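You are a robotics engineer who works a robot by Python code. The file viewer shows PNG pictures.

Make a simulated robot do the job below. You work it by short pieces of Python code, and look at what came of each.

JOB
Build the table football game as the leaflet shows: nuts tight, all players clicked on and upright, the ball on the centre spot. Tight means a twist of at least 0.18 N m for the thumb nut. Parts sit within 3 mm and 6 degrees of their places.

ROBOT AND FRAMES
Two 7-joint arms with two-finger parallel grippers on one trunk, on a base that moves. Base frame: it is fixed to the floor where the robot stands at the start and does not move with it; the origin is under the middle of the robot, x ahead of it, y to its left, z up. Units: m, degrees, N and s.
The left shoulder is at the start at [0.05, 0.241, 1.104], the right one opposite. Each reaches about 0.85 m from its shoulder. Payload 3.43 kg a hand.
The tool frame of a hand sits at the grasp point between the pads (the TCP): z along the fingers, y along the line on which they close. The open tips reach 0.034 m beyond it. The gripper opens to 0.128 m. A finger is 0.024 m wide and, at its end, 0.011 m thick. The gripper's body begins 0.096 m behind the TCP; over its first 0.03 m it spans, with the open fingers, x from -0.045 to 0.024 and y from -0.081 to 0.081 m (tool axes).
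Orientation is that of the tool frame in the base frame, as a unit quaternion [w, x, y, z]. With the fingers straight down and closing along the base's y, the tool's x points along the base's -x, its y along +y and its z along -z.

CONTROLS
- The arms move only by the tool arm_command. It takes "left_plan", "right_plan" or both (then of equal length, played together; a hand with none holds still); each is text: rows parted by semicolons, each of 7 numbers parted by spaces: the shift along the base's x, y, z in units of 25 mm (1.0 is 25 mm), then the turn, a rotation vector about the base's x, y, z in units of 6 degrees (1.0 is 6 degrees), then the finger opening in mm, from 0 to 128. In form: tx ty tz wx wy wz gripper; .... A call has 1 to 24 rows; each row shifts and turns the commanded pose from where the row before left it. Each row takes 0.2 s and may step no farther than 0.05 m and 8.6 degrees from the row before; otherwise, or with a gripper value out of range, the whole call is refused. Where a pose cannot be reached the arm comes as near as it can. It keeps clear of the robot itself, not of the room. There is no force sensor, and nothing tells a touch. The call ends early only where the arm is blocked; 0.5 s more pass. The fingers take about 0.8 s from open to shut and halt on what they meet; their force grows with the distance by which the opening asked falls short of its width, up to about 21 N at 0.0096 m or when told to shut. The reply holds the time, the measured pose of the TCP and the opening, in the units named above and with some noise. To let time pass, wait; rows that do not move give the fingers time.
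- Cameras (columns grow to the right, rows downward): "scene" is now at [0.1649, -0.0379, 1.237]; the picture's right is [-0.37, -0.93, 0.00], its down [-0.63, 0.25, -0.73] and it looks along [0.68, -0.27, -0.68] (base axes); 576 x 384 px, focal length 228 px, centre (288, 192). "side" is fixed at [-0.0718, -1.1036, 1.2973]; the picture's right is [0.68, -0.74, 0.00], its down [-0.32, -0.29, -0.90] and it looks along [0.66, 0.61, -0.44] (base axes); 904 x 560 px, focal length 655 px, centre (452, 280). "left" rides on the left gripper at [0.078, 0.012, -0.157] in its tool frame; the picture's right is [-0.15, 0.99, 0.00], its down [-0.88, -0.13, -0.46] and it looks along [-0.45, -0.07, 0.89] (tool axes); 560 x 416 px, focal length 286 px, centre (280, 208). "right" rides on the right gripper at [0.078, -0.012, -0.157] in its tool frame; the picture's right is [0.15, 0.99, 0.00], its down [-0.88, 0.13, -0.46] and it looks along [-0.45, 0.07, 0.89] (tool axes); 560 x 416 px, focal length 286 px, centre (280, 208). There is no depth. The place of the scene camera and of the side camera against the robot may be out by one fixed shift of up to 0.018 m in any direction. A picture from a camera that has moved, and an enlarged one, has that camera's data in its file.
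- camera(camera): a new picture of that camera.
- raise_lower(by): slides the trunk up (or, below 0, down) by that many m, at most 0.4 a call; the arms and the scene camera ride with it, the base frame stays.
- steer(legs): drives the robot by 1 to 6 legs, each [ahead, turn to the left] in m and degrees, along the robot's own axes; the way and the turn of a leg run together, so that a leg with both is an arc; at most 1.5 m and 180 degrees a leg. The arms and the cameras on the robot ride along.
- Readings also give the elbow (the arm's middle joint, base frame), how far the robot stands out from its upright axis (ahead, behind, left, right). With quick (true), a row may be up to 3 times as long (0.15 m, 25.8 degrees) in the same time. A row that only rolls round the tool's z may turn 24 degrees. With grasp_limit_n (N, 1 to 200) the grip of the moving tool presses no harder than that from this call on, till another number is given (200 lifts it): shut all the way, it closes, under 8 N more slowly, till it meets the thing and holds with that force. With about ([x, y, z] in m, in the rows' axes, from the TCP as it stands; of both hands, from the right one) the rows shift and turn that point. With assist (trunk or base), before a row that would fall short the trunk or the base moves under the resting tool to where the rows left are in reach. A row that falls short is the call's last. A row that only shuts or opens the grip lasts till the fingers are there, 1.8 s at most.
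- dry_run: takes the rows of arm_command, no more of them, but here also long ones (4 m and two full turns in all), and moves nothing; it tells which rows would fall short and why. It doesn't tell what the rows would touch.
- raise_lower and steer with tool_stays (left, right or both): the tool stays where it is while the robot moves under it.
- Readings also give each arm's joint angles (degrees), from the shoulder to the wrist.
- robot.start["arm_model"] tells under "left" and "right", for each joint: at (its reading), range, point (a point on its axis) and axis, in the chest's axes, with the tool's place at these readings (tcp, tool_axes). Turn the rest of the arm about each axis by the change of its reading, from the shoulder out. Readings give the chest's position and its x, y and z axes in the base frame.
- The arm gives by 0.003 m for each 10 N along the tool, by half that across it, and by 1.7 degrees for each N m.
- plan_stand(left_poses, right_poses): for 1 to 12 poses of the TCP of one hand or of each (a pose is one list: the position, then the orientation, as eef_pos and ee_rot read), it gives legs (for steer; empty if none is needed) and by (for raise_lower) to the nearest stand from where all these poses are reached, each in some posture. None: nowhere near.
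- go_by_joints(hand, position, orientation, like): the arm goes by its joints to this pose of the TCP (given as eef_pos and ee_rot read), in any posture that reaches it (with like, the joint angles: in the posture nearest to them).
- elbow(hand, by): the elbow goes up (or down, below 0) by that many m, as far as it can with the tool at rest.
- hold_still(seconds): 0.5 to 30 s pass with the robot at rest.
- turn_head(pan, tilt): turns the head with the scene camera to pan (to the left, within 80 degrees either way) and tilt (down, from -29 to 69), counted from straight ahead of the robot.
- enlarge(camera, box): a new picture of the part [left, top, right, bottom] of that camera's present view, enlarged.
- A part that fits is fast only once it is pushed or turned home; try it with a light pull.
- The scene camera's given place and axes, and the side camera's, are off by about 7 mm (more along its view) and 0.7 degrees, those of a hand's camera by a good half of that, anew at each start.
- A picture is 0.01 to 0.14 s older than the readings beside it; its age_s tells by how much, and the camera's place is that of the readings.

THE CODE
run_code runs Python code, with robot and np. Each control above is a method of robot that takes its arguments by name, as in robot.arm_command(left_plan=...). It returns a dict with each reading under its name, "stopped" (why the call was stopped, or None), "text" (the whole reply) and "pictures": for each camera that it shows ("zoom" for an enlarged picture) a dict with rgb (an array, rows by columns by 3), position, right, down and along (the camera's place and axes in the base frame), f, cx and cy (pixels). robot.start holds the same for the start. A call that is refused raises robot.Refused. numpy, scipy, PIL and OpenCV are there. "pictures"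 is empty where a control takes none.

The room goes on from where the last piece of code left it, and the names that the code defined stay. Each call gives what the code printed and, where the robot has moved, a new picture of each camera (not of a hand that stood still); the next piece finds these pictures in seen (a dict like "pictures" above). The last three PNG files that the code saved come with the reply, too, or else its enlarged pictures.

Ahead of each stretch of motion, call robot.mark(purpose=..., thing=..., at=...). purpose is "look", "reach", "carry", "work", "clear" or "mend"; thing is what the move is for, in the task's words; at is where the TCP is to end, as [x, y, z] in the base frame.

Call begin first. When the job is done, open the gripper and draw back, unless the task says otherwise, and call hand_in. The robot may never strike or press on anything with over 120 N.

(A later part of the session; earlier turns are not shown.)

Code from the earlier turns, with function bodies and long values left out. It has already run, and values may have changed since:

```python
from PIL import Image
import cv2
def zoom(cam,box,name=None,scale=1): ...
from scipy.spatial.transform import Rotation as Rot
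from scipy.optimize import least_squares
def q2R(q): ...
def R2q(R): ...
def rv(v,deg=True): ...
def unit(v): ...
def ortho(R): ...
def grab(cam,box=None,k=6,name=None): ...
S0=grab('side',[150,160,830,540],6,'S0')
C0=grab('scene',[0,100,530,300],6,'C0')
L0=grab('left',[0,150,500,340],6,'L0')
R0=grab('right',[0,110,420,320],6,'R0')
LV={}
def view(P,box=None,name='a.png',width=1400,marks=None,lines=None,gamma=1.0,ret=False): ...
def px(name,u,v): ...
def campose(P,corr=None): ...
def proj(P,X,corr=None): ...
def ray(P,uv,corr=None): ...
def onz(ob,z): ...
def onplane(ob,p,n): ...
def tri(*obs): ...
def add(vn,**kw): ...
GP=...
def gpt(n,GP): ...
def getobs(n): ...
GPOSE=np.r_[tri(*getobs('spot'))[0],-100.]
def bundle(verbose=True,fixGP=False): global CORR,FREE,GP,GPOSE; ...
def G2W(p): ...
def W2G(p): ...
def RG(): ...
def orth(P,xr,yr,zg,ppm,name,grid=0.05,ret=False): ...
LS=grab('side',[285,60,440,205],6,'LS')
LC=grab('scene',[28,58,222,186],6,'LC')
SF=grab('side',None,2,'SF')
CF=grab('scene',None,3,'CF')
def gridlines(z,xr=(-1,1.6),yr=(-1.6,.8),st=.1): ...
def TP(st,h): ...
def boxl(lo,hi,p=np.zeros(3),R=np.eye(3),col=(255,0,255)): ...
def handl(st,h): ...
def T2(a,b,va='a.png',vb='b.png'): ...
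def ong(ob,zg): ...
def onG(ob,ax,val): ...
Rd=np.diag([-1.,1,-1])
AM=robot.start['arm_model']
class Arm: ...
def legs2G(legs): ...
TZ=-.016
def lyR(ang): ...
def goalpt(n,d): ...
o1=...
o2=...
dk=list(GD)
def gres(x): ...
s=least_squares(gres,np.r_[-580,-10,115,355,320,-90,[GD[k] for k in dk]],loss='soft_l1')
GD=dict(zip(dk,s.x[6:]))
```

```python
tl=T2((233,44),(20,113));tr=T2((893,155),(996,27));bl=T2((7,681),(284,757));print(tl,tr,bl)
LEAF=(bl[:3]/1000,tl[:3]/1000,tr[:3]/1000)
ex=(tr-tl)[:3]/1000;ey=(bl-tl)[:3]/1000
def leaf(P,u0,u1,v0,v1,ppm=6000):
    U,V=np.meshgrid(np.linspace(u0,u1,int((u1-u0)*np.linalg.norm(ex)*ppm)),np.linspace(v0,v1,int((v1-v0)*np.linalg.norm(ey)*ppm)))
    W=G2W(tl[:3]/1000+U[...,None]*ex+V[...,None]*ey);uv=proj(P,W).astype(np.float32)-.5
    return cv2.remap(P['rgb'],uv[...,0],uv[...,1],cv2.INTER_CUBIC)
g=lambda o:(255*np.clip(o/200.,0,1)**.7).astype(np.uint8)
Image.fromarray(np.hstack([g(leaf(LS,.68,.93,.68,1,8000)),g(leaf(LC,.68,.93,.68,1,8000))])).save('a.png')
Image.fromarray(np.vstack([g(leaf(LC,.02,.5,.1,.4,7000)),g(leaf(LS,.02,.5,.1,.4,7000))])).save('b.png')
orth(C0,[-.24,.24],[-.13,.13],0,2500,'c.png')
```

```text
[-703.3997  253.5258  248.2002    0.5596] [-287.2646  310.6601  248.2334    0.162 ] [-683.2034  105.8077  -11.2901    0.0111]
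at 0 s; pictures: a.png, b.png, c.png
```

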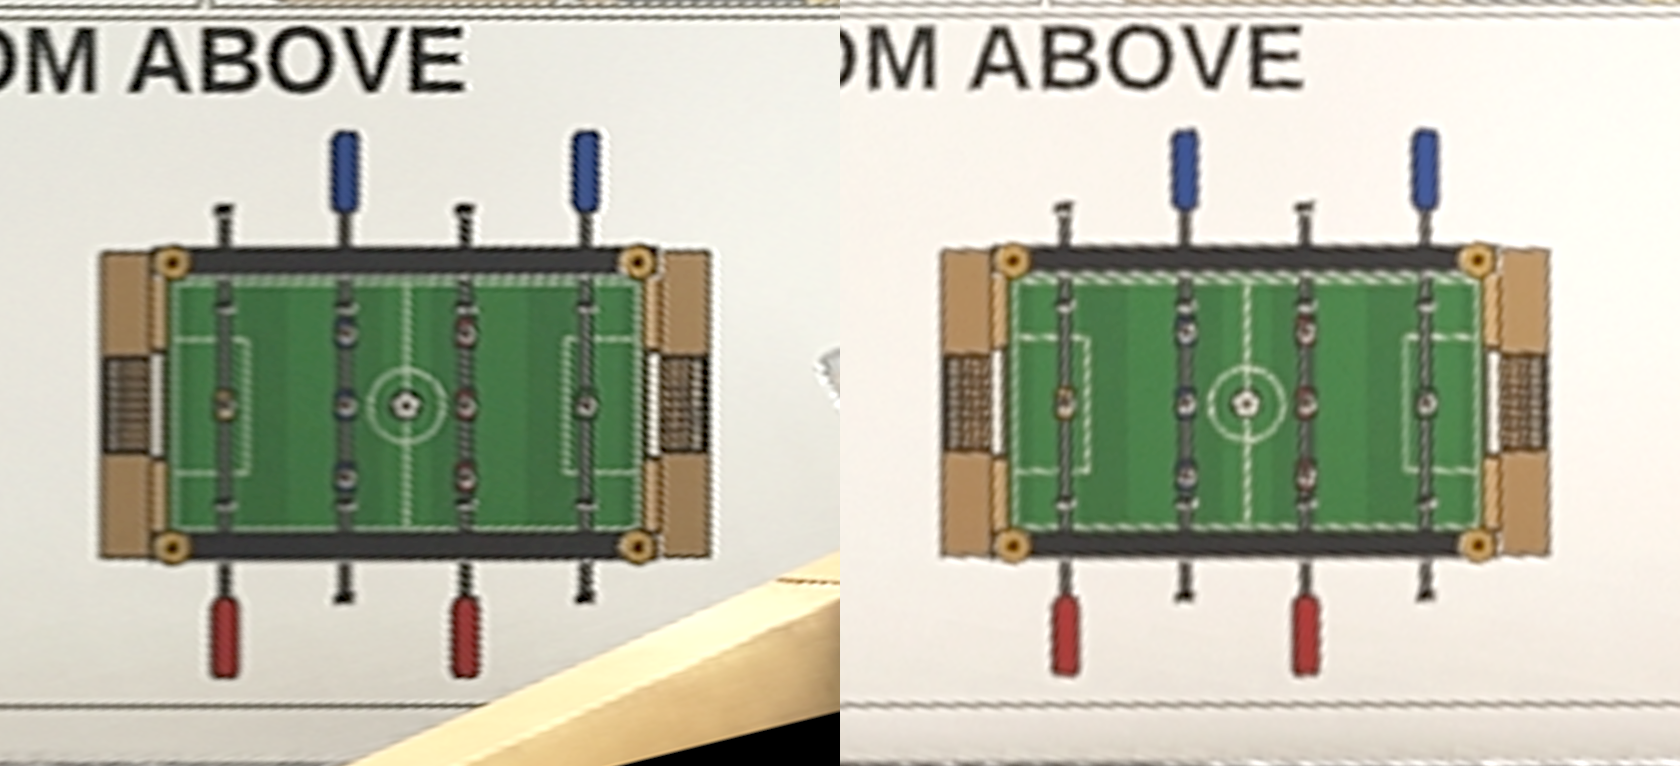

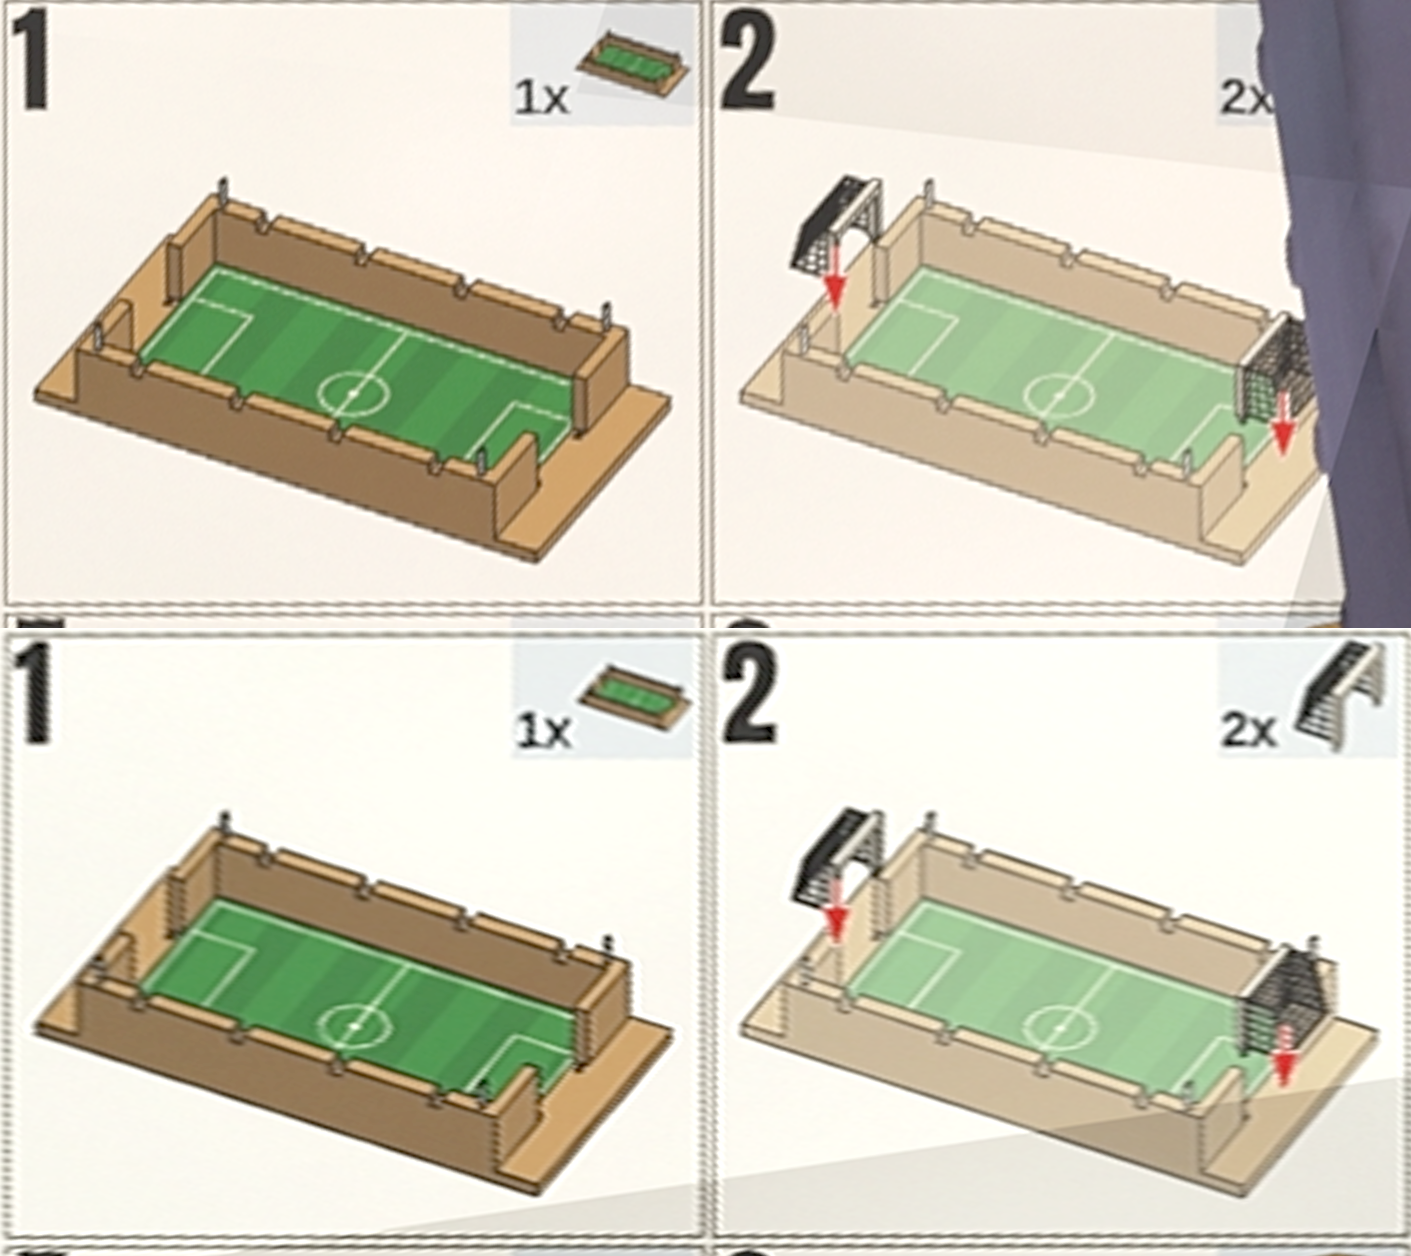

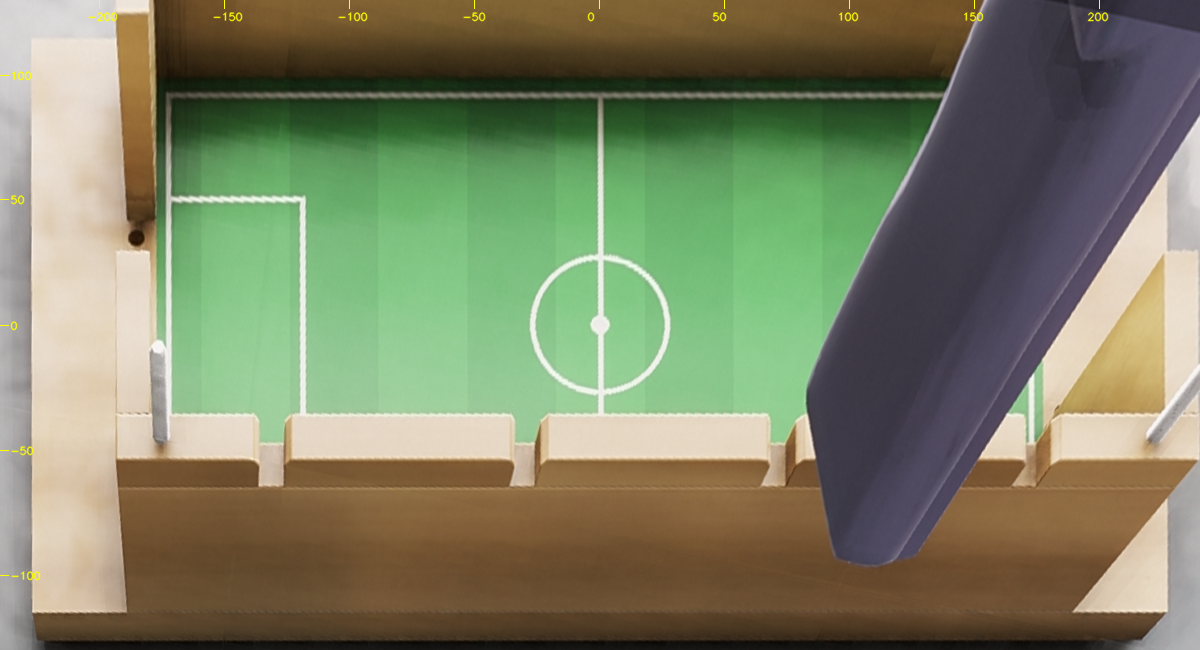

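```python
from scipy.spatial import ConvexHull
from scipy.ndimage import map_coordinates, gaussian_filter1d
mm=1e-3
class Cvx:
    def __init__(s,V,r=0,edges=(),fit=True,occ=True):
        s.V=np.array(V,float)*mm;s.r=r*mm;s.edges=list(edges);s.fit=fit;s.occ=occ;s.eq=None
        if len(V)>=4:
            try:
                e=ConvexHull(s.V).equations;s.eq=np.unique(np.round(e,7),axis=0)
            except Exception: pass
        if s.eq is None and r>0:
            D=np.array([unit([a,b,c]) for a in(-1,0,1) for b in(-1,0,1) for c in(-1,0,1) if (a,b,c)!=(0,0,0)]);s.eq=np.c_[D,-(D@s.V.T).max(1)]
        s.c=s.V.mean(0);s.rad=np.linalg.norm(s.V-s.c,axis=1).max()+s.r
BE=[(0,1),(2,3),(4,5),(6,7),(0,2),(1,3),(4,6),(5,7),(0,4),(1,5),(2,6),(3,7)]
def Box(lo,hi,r=0,sharp=None,**k):
    lo,hi=np.minimum(lo,hi),np.maximum(lo,hi)
    V=[[x,y,z] for x in(lo[0]+r,hi[0]-r) for y in(lo[1]+r,hi[1]-r) for z in(lo[2]+r,hi[2]-r)]
    return Cvx(V,r,BE if (sharp if sharp is not None else r==0) else (),**k)
def Cyl(ax,c,prof,n=24,sharp=False,ph=0,**k):
    """axis index ax, centre c (3), prof list of (pos,radius)"""
    V=[];i,j=(ax+1)%3,(ax+2)%3
    for t,r in prof:
        for a in np.arange(n)*2*np.pi/n+ph:
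            v=np.array(c,float);v[ax]+=t;v[i]+=r*np.cos(a);v[j]+=r*np.sin(a);V.append(v)
    E=[(m*n+a,m*n+(a+1)%n) for m in(0,len(prof)-1) for a in range(n)] if sharp else ()
    return Cvx(V,0,E,**k)
class Line:   # polyline drawn on a surface: kind 'ridge' or 'edge'
    def __init__(s,V,kind='edge',w=2): s.V=np.array(V,float)*mm;s.kind=kind;s.w=w*mm;s.occ=False;s.fit=True;s.eq=None
def circ(c,r,ax=2,n=24):
    i,j=(ax+1)%3,(ax+2)%3;V=np.tile(np.array(c,float),(n+1,1));a=np.arange(n+1)*2*np.pi/n;V[:,i]+=r*np.cos(a);V[:,j]+=r*np.sin(a);return V
NX=[-135,-45,45,135]
def board_shapes():
    g={k:v*1000 for k,v in GP.items()};S=[Box([-g['BL'],-g['BW'],g['BZ']],[g['BL'],g['BW'],0])]
    WY=g['BW']-2*(g['BW']-g['SY']);nb=g['WH']-NOTCH[1]
    for s in(1,-1):
        S.append(Box([-g['WL'],s*WY,0],[g['WL'],s*g['BW'],nb],fit=False))
        e=[-g['WL']]+[x+d for x in NX for d in(-NOTCH[0]/2,NOTCH[0]/2)]+[g['WL']]
        for a,b in zip(e[::2],e[1::2]):
            S.append(Box([a,s*WY,nb],[b,s*g['BW'],g['WH']],fit=False))
            for y in(WY,g['BW']): S.append(Line([[a+3,s*y,g['WH']],[b-3,s*y,g['WH']]]))
        for x in NX:
            for y in(WY,g['BW']): S.append(Line([[x-NOTCH[0]/2,s*y,nb+6],[x-NOTCH[0]/2,s*y,nb],[x+NOTCH[0]/2,s*y,nb],[x+NOTCH[0]/2,s*y,nb+6]]))
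        for t in(1,-1):
            S.append(Box([t*g['WI'],s*g['GW'],0],[t*g['WL'],s*WY,g['WH']]))
            S.append(Line([[t*g['WL'],s*WY,g['WH']],[t*g['WL'],s*g['BW'],g['WH']],[t*g['WL'],s*g['BW'],0]]))
            S.append(Cyl(2,[t*g['SX'],s*g['SY'],0],[(g['WH'],2.9),(g['SZ']-1,2.9),(g['SZ'],2.1)]))
            S.append(Line(circ([t*g['HX'],s*g['HY'],0],HOLER)))
        S.append(Line([[-g['PX']+2,s*g['PY'],0],[g['PX']-2,s*g['PY'],0]],'ridge'));S.append(Line([[s*g['PX'],-g['PY']+2,0],[s*g['PX'],g['PY']-2,0]],'ridge'))
        S.append(Line([[s*g['QX'],-g['QY']+2,0],[s*g['QX'],g['QY']-2,0]],'ridge'));S.append(Line([[0,s*6,0],[0,s*(g['PY']-3),0]],'ridge'))
        for t in(1,-1): S.append(Line([[s*(g['QX']+2),t*g['QY'],0],[s*(g['PX']-3),t*g['QY'],0]],'ridge'))
    S.append(Line(circ([0,0,0],g['CR'],n=48),'ridge'))
    return S
NOTCH=[9.5,10];HOLER=3.2
def hand_shapes(w,h):
    w=w*500;S=[]
    for s in(1,-1):
        S+=[Box([-12,s*w,0],[12,s*(w+11),34],fit=False),Box([-18,s*w,-96],[12,s*(w+17),0],fit=False)]
    S+=[Box([-30,-66,-126],[24,66,-97],fit=False),Box([-45,-60,-200],[24,60,-126],fit=False)]
    return S
def blocked(o,X,objs,eps=.0006,skip=None):
    """X (N,3) world; objs list of (shapes,p,R)"""
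    bl=np.zeros(len(X),bool)
    for S,p,R in objs:
        ol=(o-p)@R;D=(X-o)@R;L=np.linalg.norm(D,axis=1);D=D/L[:,None]
        for c in S:
            if not c.occ or c.eq is None or c is skip: continue
            v=c.c-ol;t=D@v;m=((v@v-t*t)<c.rad**2)&~bl
            if not m.any(): continue
            a=D[m]@c.eq[:,:3].T;b=-(c.eq[:,:3]@ol+c.eq[:,3]-c.r+.00025)
            with np.errstate(all='ignore'): T=b/a
            t0=np.where(a<0,T,0).max(1);t1=np.where(a>0,T,1e9).min(1)
            bl[np.where(m)[0][(t0<t1)&(t0<L[m]-eps)&(t1>0)]]=True
    return bl
def camP(P):
    o,R=campose(P)
    if 'd' in P: o,R=o+P['d'][:3],Rot.from_rotvec(P['d'][3:]).as_matrix()@R
    return o,R
def prj(P,X,o,R):
    d=(X-o)@R;z=np.maximum(d[...,2],1e-3);return np.stack([P['cx']+P['f']*d[...,0]/z,P['cy']+P['f']*d[...,1]/z],-1),z
def proj(P,X,corr=None):
    o,R=camP(P) if corr is None else campose(P,corr); return prj(P,np.array(X),o,R)[0]
def ray(P,uv,corr=None):
    o,R=camP(P) if corr is None else campose(P,corr); return o,unit(R@np.array([(uv[0]-P['cx'])/P['f'],(uv[1]-P['cy'])/P['f'],1]))
def samples(P,obj,objs,step=5,cam=None,allshapes=False):
    S,p,R=obj;o,Rc=cam or camP(P);H,W=P['rgb'].shape[:2];out=[]
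    for c in S:
        if not (c.fit or allshapes): continue
        uv,z=prj(P,c.V@R.T+p,o,Rc)
        if z.min()<.01 or uv[:,0].max()<-200 or uv[:,0].min()>W+200 or uv[:,1].max()<-200 or uv[:,1].min()>H+200: continue
        L=[]
        def seg(i,j,r,kind):
            d=uv[j]-uv[i];l=np.hypot(*d)
            if l<1e-6: return
            n=np.array([d[1],-d[0]])/l;k=int(min(l/step,150)+np.random.RandomState(i+j).rand())
            for t in (np.arange(k)+.5)/max(k,1): L.append(np.r_[c.V[i]*(1-t)+c.V[j]*t,r,n,kind])
        if isinstance(c,Line):
            for i in range(len(c.V)-1): seg(i,i+1,0,c.w if c.kind=='ridge' else 0)
        elif len(c.V)==1:
            k=max(8,int(6.28*c.r*P['f']/z[0]/step))
            for a in np.arange(k)*6.283/k:
                n=np.array([np.cos(a),np.sin(a)]);d=(c.V[0]@R.T+p-o);v=Rc@np.r_[n,0];v=unit(v-d*(v@d)/(d@d));L.append(np.r_[c.V[0]+R.T@v*c.r,0,n,0])
        else:
            hv=cv2.convexHull(uv.astype(np.float32),returnPoints=False,clockwise=False).ravel();done=set()
            for i,j in zip(hv,np.roll(hv,-1)):
                n0=len(L);seg(i,j,0,0);done.add((min(i,j),max(i,j)))
                if c.r>0 and len(L)>n0:
                    a=(c.V[i]@R.T+p-o);v=unit(np.cross(a,R@(c.V[j]-c.V[i])));v*=np.sign(v@(Rc@np.r_[L[-1][4:6],0]))
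                    for q in L[n0:]: q[:3]+=R.T@v*c.r
            for i,j in c.edges:
                if (min(i,j),max(i,j)) not in done: seg(i,j,0,0)
        if L: out.append(np.array(L))
    if not out: return np.zeros((0,7))
    A=np.vstack(out);X=A[:,:3]@R.T+p;uv,z=prj(P,X,o,Rc)
    m=(uv[:,0]>3)&(uv[:,0]<W-3)&(uv[:,1]>3)&(uv[:,1]<H-3);A=A[m];X=X[m]
    return A[~blocked(o,X,objs)] if len(A) else A
def search(P,uv,n,rng,wpx,thr=4):
    if 'g' not in P: P['g']=cv2.GaussianBlur((255*(P['rgb']/255.)**.7).astype(np.float32),(0,0),.7)
    s=np.arange(-rng-6,rng+6.01,.5);t=np.c_[-n[:,1],n[:,0]];prof=0
    for a in(-1.5,0,1.5):
        Q=(uv[:,None]+s[None,:,None]*n[:,None]+a*t[:,None]-.5).astype(np.float32);prof=prof+cv2.remap(P['g'],Q[...,0],Q[...,1],cv2.INTER_LINEAR,borderMode=cv2.BORDER_REPLICATE)/3
    G=np.linalg.norm(np.gradient(prof,.5,axis=1),axis=2)
    rid=wpx>0
    if rid.any():
        w=prof[rid].min(2);sg=max(1.,np.median(wpx[rid])*.8);G[rid]=np.maximum(0,-gaussian_filter1d(w,sg,axis=1,order=2))*sg*sg
    Gw=G*np.exp(-.5*(s/(rng*.7))**2)*(np.abs(s)<=rng);pk=(G>=np.roll(G,1,1))&(G>=np.roll(G,-1,1));i=np.clip((Gw*pk).argmax(1),1,len(s)-2);k=np.arange(len(i))
    a,b,c=G[k,i-1],G[k,i],G[k,i+1];off=s[i]+.25*np.clip((a-c)/(a-2*b+c-1e-9),-1,1)
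    return off,(b>thr)&(np.abs(off)<=rng)
def efit(pics,build,x0,sig,rngs=(10,6,4,2.5,2),camf=None,verbose=True,step=5):
    """build(x,P)->(fit objs, other occluders); camf(x,P)->camera pose; sig prior sd"""
    x=np.array(x0,float);x0=x.copy();sig=np.array(sig,float);camf=camf or (lambda x,P:camP(P))
    for rng in rngs:
        D=[]
        for P in pics:
            F,O=build(x,P);cam=camf(x,P)
            for j,ob in enumerate(F):
                A=samples(P,ob,F+O,step,cam)
                if len(A)==0: continue
                uv,z=prj(P,A[:,:3]@ob[2].T+ob[1],*cam);off,ok=search(P,uv,A[:,4:6],rng,A[:,6]*P['f']/z)
                D.append((P,j,A[ok],uv[ok]+off[ok,None]*A[ok,4:6]))
        def res(x):
            r=[];cache={}
            for P,j,A,t in D:
                if id(P) not in cache: cache[id(P)]=(build(x,P)[0],camf(x,P))
                F,cam=cache[id(P)];uv,_=prj(P,A[:,:3]@F[j][2].T+F[j][1],*cam);r.append(((uv-t)*A[:,4:6]).sum(1))
            return np.concatenate(r) if r else np.zeros(0)
        for it in range(4):
            r=res(x);J=np.array([(res(x+np.eye(len(x))[i]*sig[i]*1e-3)-r)/1e-3 for i in range(len(x))]).T
            w=1/(1+(r/max(.6,rng/4))**2)/4;Hm=J.T@(J*w[:,None])+np.eye(len(x));x=x-sig*np.linalg.solve(Hm,J.T@(w*r)+(x-x0)/sig)
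    r=res(x);sd=sig*np.sqrt(np.diag(np.linalg.inv(Hm)))
    if verbose: print('fit',x,'sd',sd,'n',[len(d[2]) for d in D],'med %.2f'%np.median(np.abs(r)))
    return x
def show(P,objs,occ=(),name='a.png',ctr=None,half=None,box=None,width=1200,gamma=1,ret=False,step=5,marks=None):
    if ctr is not None:
        u,z=prj(P,np.array(ctr),*camP(P));hh=np.array(half)*np.ones(2)*P['f']/z;box=[*(u-hh),*(u+hh)]
    o=view(P,box,name,width,gamma=gamma,ret=True,marks=marks);_,x0,y0,s=LV[name];cols=[(255,0,255),(0,255,255),(255,255,0),(255,80,0)]
    for j,ob in enumerate(objs):
        A=samples(P,ob,list(objs)+list(occ),max(step/s,.5))
        for u in proj(P,A[:,:3]@ob[2].T+ob[1]): cv2.circle(o,(int(((u[0]-x0)*s-.5)*16),int(((u[1]-y0)*s-.5)*16)),12,cols[j%4],-1,cv2.LINE_AA,4)
    if ret: return o
    Image.fromarray(o).save(name)
def GO(S,p=np.zeros(3),R=np.eye(3)): return (S,G2W(p),RG()@R)
BOARD=board_shapes()
show(C0,[GO(BOARD)],name='a.png',box=[1340,170,2400,720],width=1700)
show(S0,[GO(BOARD)],name='b.png',box=[740,120,1640,720],width=1500)
```

```text
at 0 s; pictures: a.png, b.png
```

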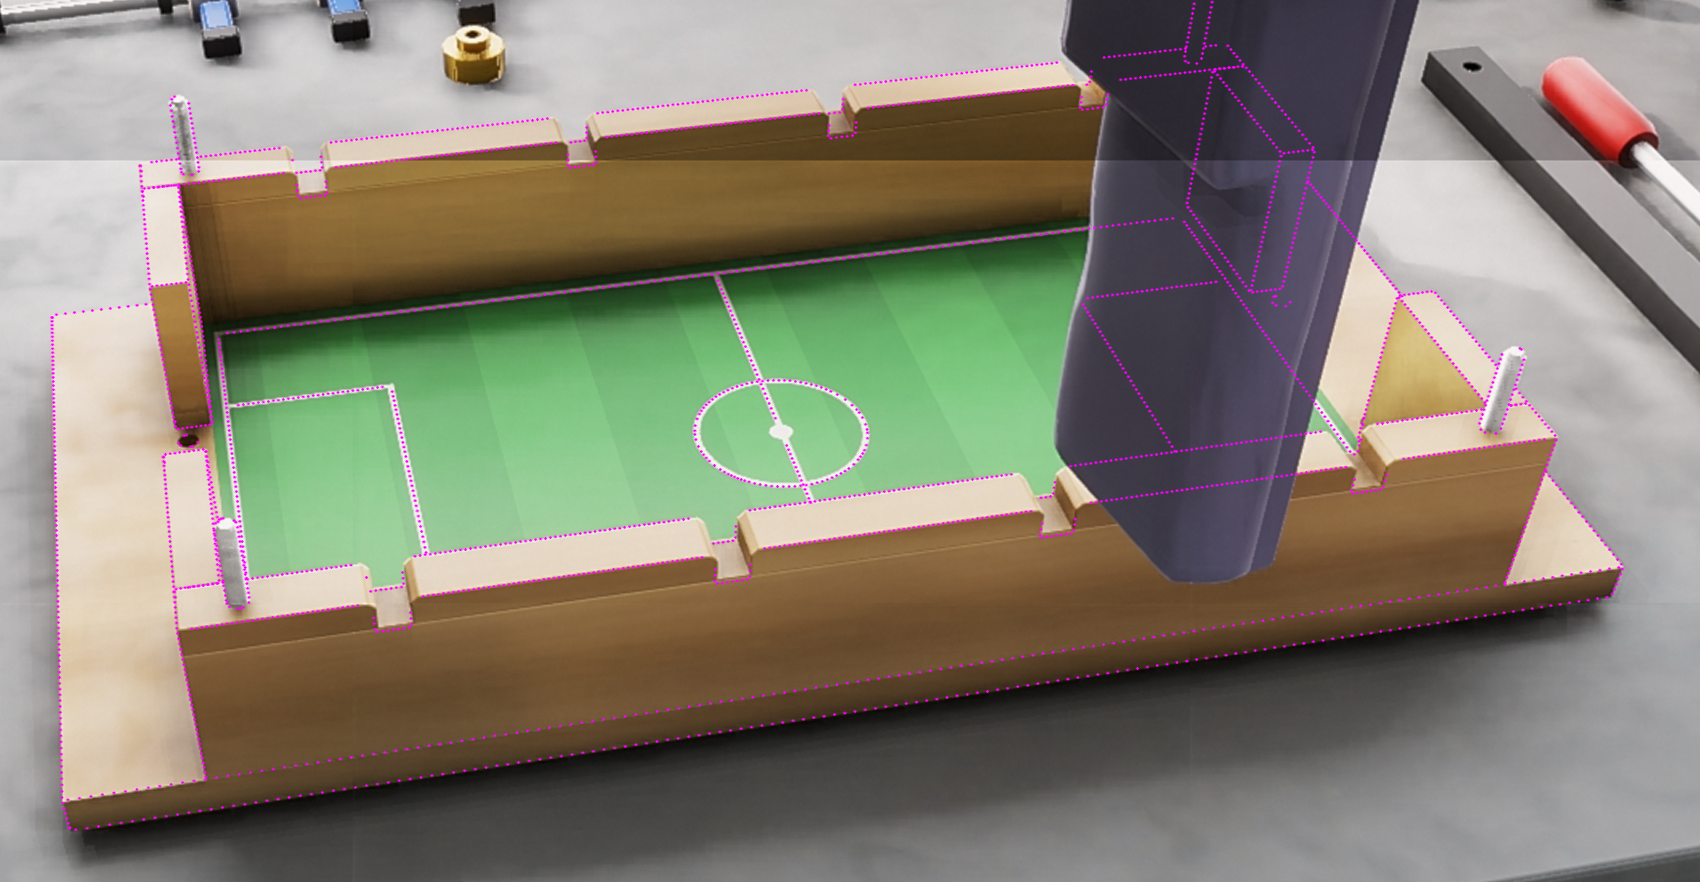

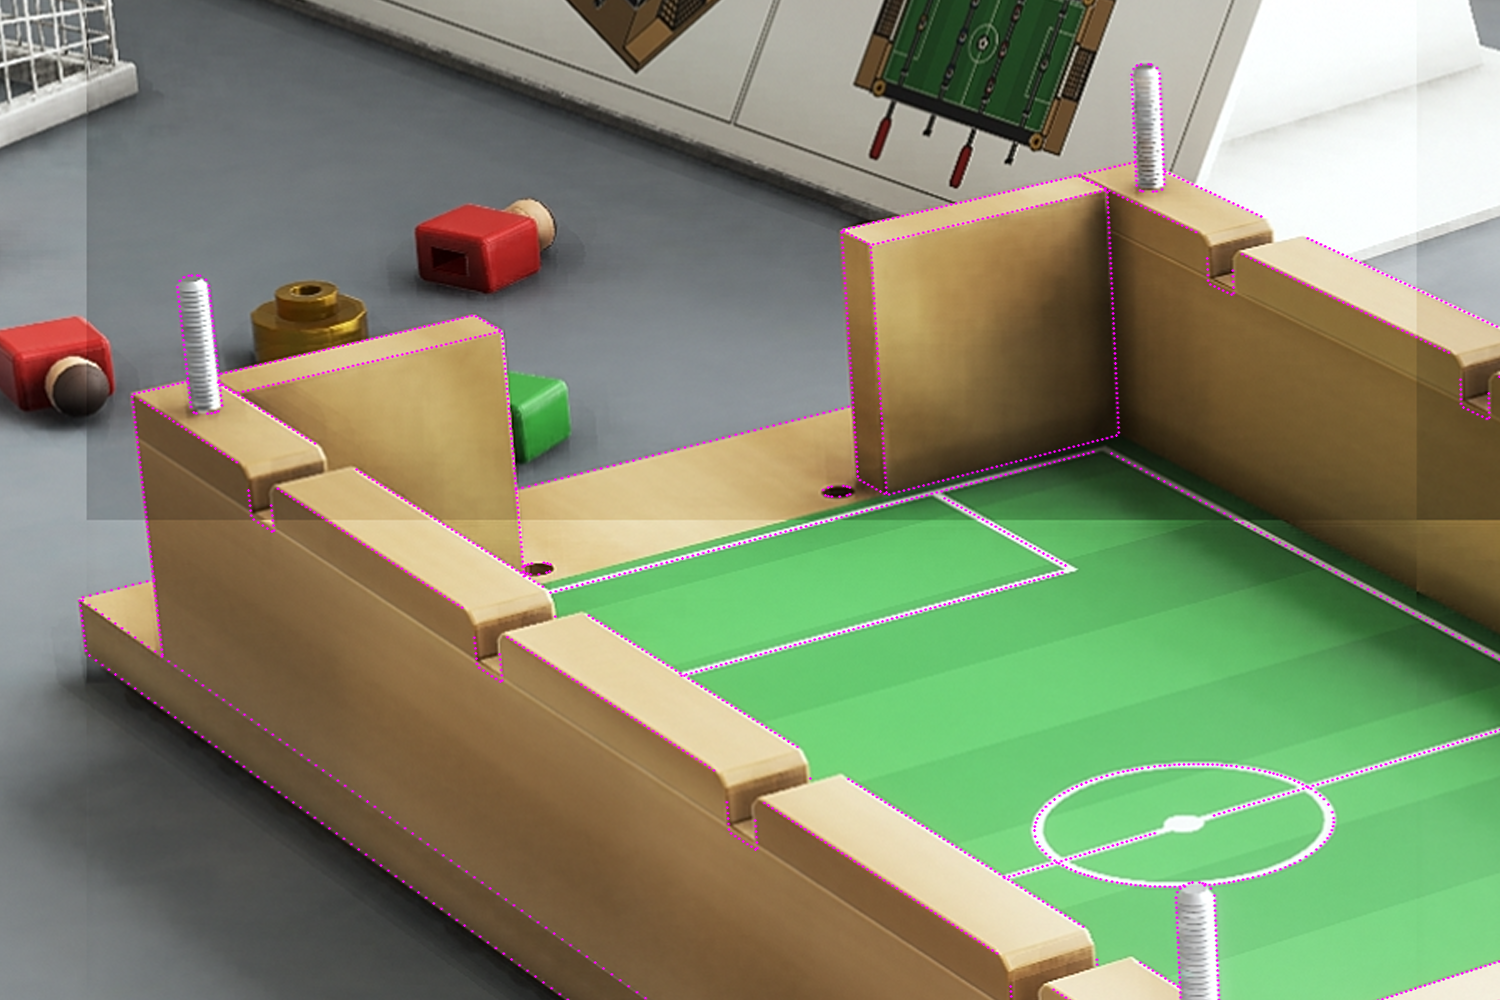

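```python
NOTCH=[9,8.8];BOARD=board_shapes()
from functools import lru_cache
@lru_cache(200)
def player_shapes(t=15,w=22.5,h=21,hz=29,hr=6.7,r=1.5):
    return [Box([-t/2,-w/2,0],[t/2,w/2,h],r),Cvx([[0,0,hz]],hr)]
@lru_cache(200)
def nut_shapes(R=12.4,H=15.5,hc=5,rc=6):
    return [Cyl(2,[0,0,0],[(hc,R),(H,R)],n=12,sharp=True),Cyl(2,[0,0,0],[(0,rc),(hc,rc)],sharp=False),Line(circ([0,0,0],2.7)),Line(circ([0,0,H],2.7))]
@lru_cache(200)
def rod_shapes(n=1,cap=145,col=75,h0=142,h1=205,sp=53.5,ht=7,hb=14,hx=8,hy=9.2,pz=16,ft=49,rr=4,hr=11):
    S=[Cyl(1,[0,0,0],[(-cap+8,rr),(h0,rr)],n=16),Cyl(1,[0,0,0],[(-cap,7),(-cap+8,7)],n=16),Cyl(1,[0,0,0],[(h0,hr-2.5),(h0+4,hr),(h1-5,hr),(h1,hr-3.5)],n=16)]
    S+=[Cyl(1,[0,s*col,0],[(-2.5,7),(2.5,7)],n=16) for s in(1,-1)]
    for y in ([0] if n==1 else [-sp,0,sp]):
        S+=[Box([-hx,y-hy,-hb],[hx,y+hy,ht],1.5),Box([-2.5,y-5,ht],[2.5,y+5,pz]),Box([-4.5,y-6,-ft+8],[4.5,y+6,-hb],1.2),Box([-6,y-7.5,-ft],[6,y+7.5,-ft+9],1.2)]
    return S
@lru_cache(200)
def rail_shapes(L=189,w=11,h=13.8,s=173.3):
    return [Box([-L,-w,0],[L,w,h])]+[Line(circ([t*s,0,z],4)) for t in(1,-1) for z in(0,h)]
def goal_shapes():
    d=GD;a=4;w=35;S=[Box([-a,-w+a,d['H']+.5-2*a],[a,w-a,d['H']+.5],1)]
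    for s in(1,-1):
        S+=[Box([-a,s*w-a,0],[a,s*w+a,d['H']+.5],1),Cyl(2,[0,s*w,0],[(0,3),(-d['pl']+2,3),(-d['pl'],2)],n=16)]
        S+=[Cvx([[a,s*w,d['z1']],[d['D1'],s*w,d['z1']]],1.1),Cvx([[d['D1'],s*w,d['z1']],[d['D2'],s*w,d['z2']]],1.1),Cvx([[a,s*w,d['z2']],[d['D2'],s*w,d['z2']]],1.1)]
    S+=[Cvx([[d['D1'],-w,d['z1']],[d['D1'],w,d['z1']]],1.1),Cvx([[d['D2'],-w,d['z2']],[d['D2'],w,d['z2']]],1.1)]
    return S
GOAL=goal_shapes()
def hands(P): return [(hand_shapes(P['st'][h+'_grip_width'],h),*TP(P['st'],h)) for h in('left','right')]
PL0=dict(redA=(-391,44,108),redB=(-389,-53,-4),redC=(-495,-40,-20),blueA=(-456,-146,-12),blueB=(-390,-160,-25),green=(-292,24,-66),blueC=(259,-177,-4),yellow=(153,350,-80))
pics=[S0,C0,L0,R0];PLP={}
for n,v in PL0.items():
    b=lambda x,P:([GO(player_shapes(),np.array([x[0],x[1],-16+7.5])*mm,lyR(x[2]))],[GO(BOARD)]+hands(P))
    print(n,end=' ');PLP[n]=efit(pics,b,v,[5,5,10],rngs=(20,14,10,6,4,2.5,2),step=3)
ims=[[show(P,[GO(player_shapes(),np.array([x[0],x[1],-8.5])*mm,lyR(x[2]))],[GO(BOARD)],ctr=G2W(np.r_[x[:2],-8]*mm+lyR(x[2])[:,2]*.017),half=.028,width=210,ret=True,step=4)[:208,:208] for n,x in PLP.items()] for P in pics[:3]]
Image.fromarray(np.vstack([np.hstack(r) for r in ims])).save('a.png')
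```

```text
redA fit [-386.4431   47.2108  114.0319] sd [0.3238 0.2416 1.2694] n [18, 37, 29] med 0.48
redB fit [-392.0865  -49.9435   -9.6405] sd [0.1877 0.22   0.6496] n [39, 43, 53] med 0.73
redC fit [-497.0671  -35.6383  -20.8376] sd [0.1994 0.2093 0.7013] n [34, 30, 41] med 0.44
blueA fit [-458.2093 -142.693   -17.3228] sd [0.2201 0.2396 0.7563] n [41, 43, 42] med 0.84
blueB fit [-391.435  -156.0999  -27.7363] sd [0.2197 0.2372 0.732 ] n [39, 36, 38] med 1.10
green fit [-293.7779   19.6823  -62.2312] sd [0.2085 0.1943 0.8702] n [11, 39, 47] med 0.58
blueC fit [ 259.7488 -176.6907   -8.8382] sd [0.1206 0.1385 0.5364] n [51, 52, 49] med 0.87
yellow fit [150.1626 351.5272 -84.448 ] sd [0.7508 0.5518 2.1521] n [22, 13] med 0.83
at 0 s; pictures: a.png
```

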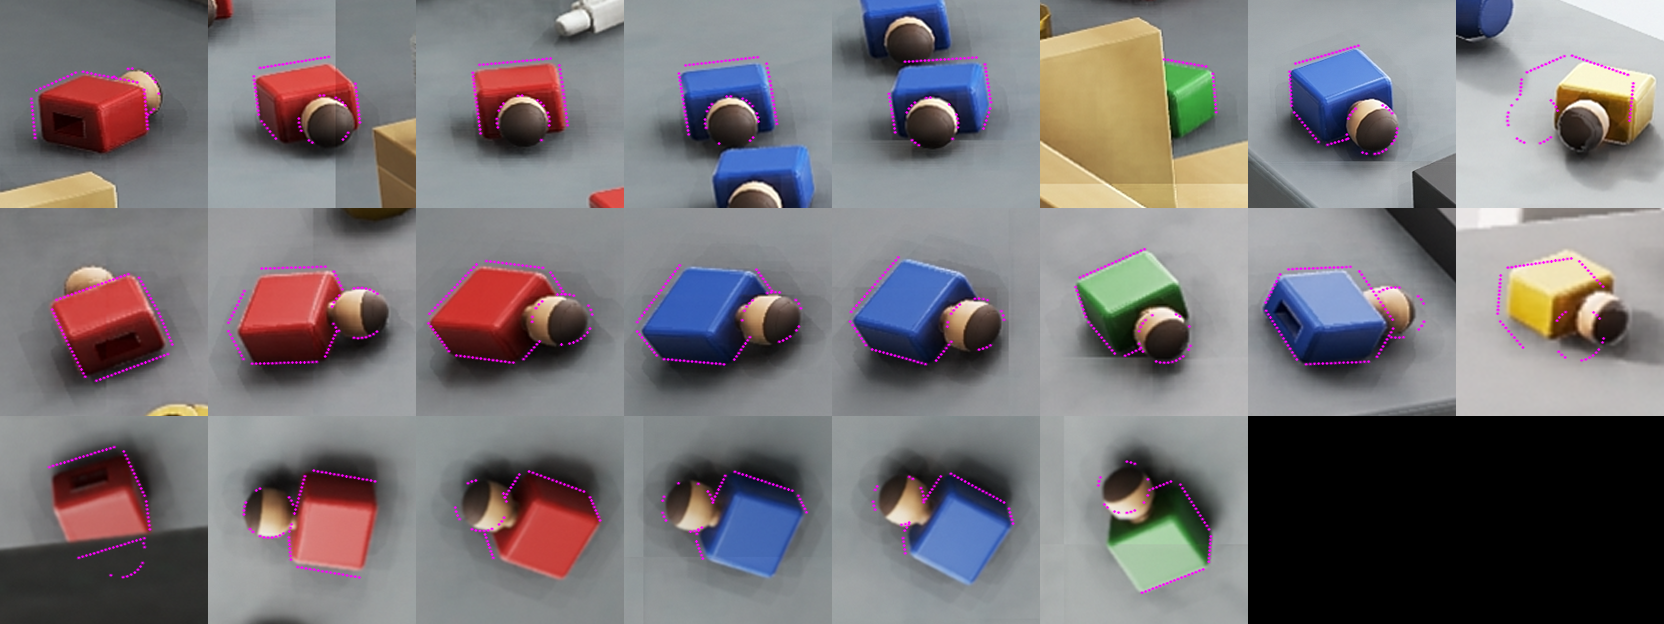

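```python
import inspect
_bl=blocked
def samples(P,obj,objs,step=5,cam=None,allshapes=False):
    S,p,R=obj;o,Rc=cam or camP(P);H,W=P['rgb'].shape[:2];out=[];pend=[]
    def vis(A,skip=None):
        X=A[:,:3]@R.T+p;uv,z=prj(P,X,o,Rc)
        m=(uv[:,0]>3)&(uv[:,0]<W-3)&(uv[:,1]>3)&(uv[:,1]<H-3);A=A[m];X=X[m]
        if len(A)==0: return A
        ob2=[([c for c in S2 if c is not skip] if S2 is S and p2 is p else S2,p2,R2) for S2,p2,R2 in objs]
        return A[~blocked(o,X,ob2)]
    for c in S:
        if not (c.fit or allshapes): continue
        uv,z=prj(P,c.V@R.T+p,o,Rc)
        if z.min()<.01 or uv[:,0].max()<-200 or uv[:,0].min()>W+200 or uv[:,1].max()<-200 or uv[:,1].min()>H+200: continue
        L=[]
        def seg(i,j,r,kind):
            d=uv[j]-uv[i];l=np.hypot(*d)
            if l<1e-6: return
            n=np.array([d[1],-d[0]])/l;k=int(min(l/step,150)+((i*7+j*3)*.618)%1)
            for t in (np.arange(k)+.5)/max(k,1): L.append(np.r_[c.V[i]*(1-t)+c.V[j]*t,r,n,kind])
        if isinstance(c,Line):
            for i in range(len(c.V)-1): seg(i,i+1,0,c.w if c.kind=='ridge' else 0)
        elif len(c.V)==1:
            k=max(8,int(6.28*c.r*P['f']/z[0]/step))
            for a in np.arange(k)*6.283/k:
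                n=np.array([np.cos(a),np.sin(a)]);d=(c.V[0]@R.T+p-o);v=Rc@np.r_[n,0];v=unit(v-d*(v@d)/(d@d));L.append(np.r_[c.V[0]+R.T@v*c.r,0,n,0])
        else:
            hv=cv2.convexHull(uv.astype(np.float32),returnPoints=False,clockwise=False).ravel();done=set()
            for i,j in zip(hv,np.roll(hv,-1)):
                n0=len(L);seg(i,j,0,0);done.add((min(i,j),max(i,j)))
                if c.r>0 and len(L)>n0:
                    a=(c.V[i]@R.T+p-o);v=unit(np.cross(a,R@(c.V[j]-c.V[i])));v*=np.sign(v@(Rc@np.r_[L[-1][4:6],0]))
                    for q in L[n0:]: q[:3]+=R.T@v*c.r
            for i,j in c.edges:
                if (min(i,j),max(i,j)) not in done: seg(i,j,0,0)
        if L:
            if getattr(c,'r',0)>0: out.append(vis(np.array(L),c))
            else: pend.append(np.array(L))
    if pend: out.append(vis(np.vstack(pend)))
    return np.vstack(out) if out else np.zeros((0,7))
def chamfer_score(pics,build,x,rng=3):
    sc=0
    for P in pics:
        F,O=build(x,P)
        for ob in F:
            A=samples(P,ob,F+O,4)
            if len(A)==0: continue
            uv,z=prj(P,A[:,:3]@ob[2].T+ob[1],*camP(P));off,ok=search(P,uv,A[:,4:6],rng,A[:,6]*P['f']/z);sc+=(ok/(1+off**2)).sum()
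    return sc
PLP['yellow']=np.array([157,351,-75.])
best=None
for dims in [(t,w,h,hz,hr) for t in(13,14,15) for w in(20.5,21.5) for h in(19,20) for hz in (h+7,h+8) for hr in(6.5,)]:
    sc=0
    for n in('blueC','blueA','redC'):
        b=lambda x,P:([GO(player_shapes(*dims),np.array([x[0],x[1],x[3]+dims[0]/2])*mm,lyR(x[2]))],[])
        pp=[S0,C0,R0 if n=='blueC' else L0]
        x=efit(pp,b,np.r_[PLP[n],-16],[3,3,10,1],rngs=(5,3,2),step=4,verbose=False);sc+=chamfer_score(pp,b,x)
    print(dims,round(sc),x)
```

```text
(13, 20.5, 19, 26, 6.5) 402 [-497.2198  -36.593   -18.9002  -15.9245]
(13, 20.5, 19, 27, 6.5) 444 [-497.522   -36.5323  -18.9613  -15.7168]
(13, 20.5, 20, 27, 6.5) 480 [-497.6719  -36.4555  -19.0865  -15.8051]
(13, 20.5, 20, 28, 6.5) 476 [-497.764   -36.3481  -19.3791  -15.7371]
(13, 21.5, 19, 26, 6.5) 448 [-497.4253  -36.3041  -19.2776  -16.0705]
(13, 21.5, 19, 27, 6.5) 468 [-497.4302  -36.4168  -19.1934  -15.8314]
(13, 21.5, 20, 27, 6.5) 496 [-497.617   -36.2917  -19.3146  -15.8824]
(13, 21.5, 20, 28, 6.5) 490 [-497.844   -36.1921  -19.4943  -15.8793]
(14, 20.5, 19, 26, 6.5) 477 [-497.3826  -36.5486  -18.9267  -16.4972]
(14, 20.5, 19, 27, 6.5) 503 [-497.3788  -36.5809  -19.0106  -16.4081]
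(14, 20.5, 20, 27, 6.5) 506 [-497.4653  -36.564   -18.956   -16.4469]
(14, 20.5, 20, 28, 6.5) 479 [-497.9079  -36.2753  -19.3543  -16.4153]
(14, 21.5, 19, 26, 6.5) 501 [-497.2779  -36.0556  -19.8666  -16.5263]
(14, 21.5, 19, 27, 6.5) 527 [-497.2452  -36.085   -19.9205  -16.4337]
(14, 21.5, 20, 27, 6.5) 500 [-497.2672  -36.046   -19.9943  -16.4279]
(14, 21.5, 20, 28, 6.5) 484 [-497.8341  -35.6986  -20.3596  -16.4178]
(15, 20.5, 19, 26, 6.5) 445 [-497.0915  -36.5973  -18.935   -17.0844]
(15, 20.5, 19, 27, 6.5) 459 [-497.2237  -36.6108  -19.0744  -16.9249]
(15, 20.5, 20, 27, 6.5) 458 [-497.3689  -36.6157  -18.818   -17.0686]
(15, 20.5, 20, 28, 6.5) 425 [-497.9672  -36.2516  -19.4079  -16.6309]
(15, 21.5, 19, 26, 6.5) 454 [-497.1241  -36.0566  -19.9232  -17.2247]
(15, 21.5, 19, 27, 6.5) 473 [-497.1922  -36.0729  -20.0733  -16.9923]
(15, 21.5, 20, 27, 6.5) 444 [-497.1276  -36.0933  -20.0566  -17.0341]
(15, 21.5, 20, 28, 6.5) 420 [-497.902   -35.6774  -20.5398  -16.6402]
at 0 s; pictures: none, as the robot has not moved
```

```python
PLS=player_shapes(13.8,21.3,19.5,27,6.5);TZ=-16.1
def plobj(x): return GO(PLS,np.array([x[0],x[1],TZ+6.9])*mm,lyR(x[2]))
for n,v in PLP.items():
    print(n,end=' ');PLP[n]=efit(pics,lambda x,P:([plobj(x)],[GO(BOARD)]+hands(P)),v,[5,5,10],rngs=(14,10,6,4,2.5,2),step=3)
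def rodR(yaw,pitch,roll): return rv([0,0,yaw])@rv([pitch,0,0])@rv([0,roll,0])
# lying: y along +Y, z(peg) along -X -> roll=-90 about y
RD=dict(cap=145,col=75,h0=142,h1=205,sp=53.5,ht=7,hb=14,hx=8,hy=9.2,pz=16,ft=49,rr=4,hr=11)
RP=dict(rk=[364.5,-39,-7.5,0,.6,-90],bk=[444.3,-39,-7.5,0,.6,-90],r3=[524.2,-39,-7.5,0,.6,-90],b3=[-105,356,-7.5,-87.5,.6,90])
def rodobj(n,x,d=None): return GO(rod_shapes(1 if n[1]=='k' else 3,**(d or RD)),np.array(x[:3])*mm,rodR(*x[3:6]))
RP['b3'][5]=-90
for n in RP:
    print(n,end=' ');RP[n]=efit([S0,C0,R0],lambda x,P:([rodobj(n,x)],[GO(BOARD)]+hands(P)),RP[n],[3,3,1,2,.5,4],rngs=(10,6,4,2.5,2),step=5)
ob=[rodobj(n,x) for n,x in RP.items()]
show(S0,ob,name='a.png',box=[1550,850,3350,1900],width=1750)
show(S0,ob,name='b.png',box=[1780,150,2600,520],width=1600)
show(C0,ob,name='c.png',box=[2260,150,3080,640],width=1600)
```

```text
redA fit [-388.6299   49.6796  112.1142] sd [0.1901 0.1558 0.7965] n [83, 61, 30] med 0.33
redB fit [-390.3777  -51.1968   -6.3572] sd [0.0873 0.1615 0.4832] n [93, 82, 108] med 0.38
redC fit [-497.2788  -36.4086  -19.4689] sd [0.1126 0.1661 0.4998] n [86, 84, 106] med 0.45
blueA fit [-457.4912 -143.8338  -15.8867] sd [0.0937 0.1513 0.4471] n [88, 95, 115] med 0.51
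blueB fit [-391.201  -156.5735  -27.5799] sd [0.1052 0.142  0.4365] n [93, 90, 111] med 0.56
green fit [-294.4883   20.4244  -61.272 ] sd [0.1775 0.153  0.6403] n [32, 70, 98] med 0.49
blueC fit [ 259.6343 -177.3133   -4.6361] sd [0.0716 0.124  0.3786] n [137, 80, 126] med 0.44
yellow fit [152.1504 356.4513 -66.8631] sd [0.2335 0.2244 0.6449] n [102, 48] med 0.41
rk fit [364.9512 -38.6549  -7.6661   0.0457   0.5358 -89.5294] sd [0.0387 0.1084 0.0384 0.0269 0.0267 0.2253] n [398, 238, 201] med 0.46
bk fit [444.6495 -37.9286  -7.6881   0.0103   0.5247 -88.5553] sd [0.0348 0.1001 0.0369 0.0235 0.0242 0.235 ] n [380, 259, 236] med 0.47
r3 fit [524.154  -37.5912  -7.9945   0.0287   0.5751 -89.4407] sd [0.055  0.0938 0.0634 0.0286 0.0314 0.1303] n [518, 289] med 0.51
b3 fit [-105.077   357.8345   -8.164   -87.931     1.0786  -88.1518] sd [0.1875 0.2221 0.1255 0.1091 0.0599 0.2437] n [399, 271] med 0.68
at 0 s; pictures: a.png, b.png, c.png
```

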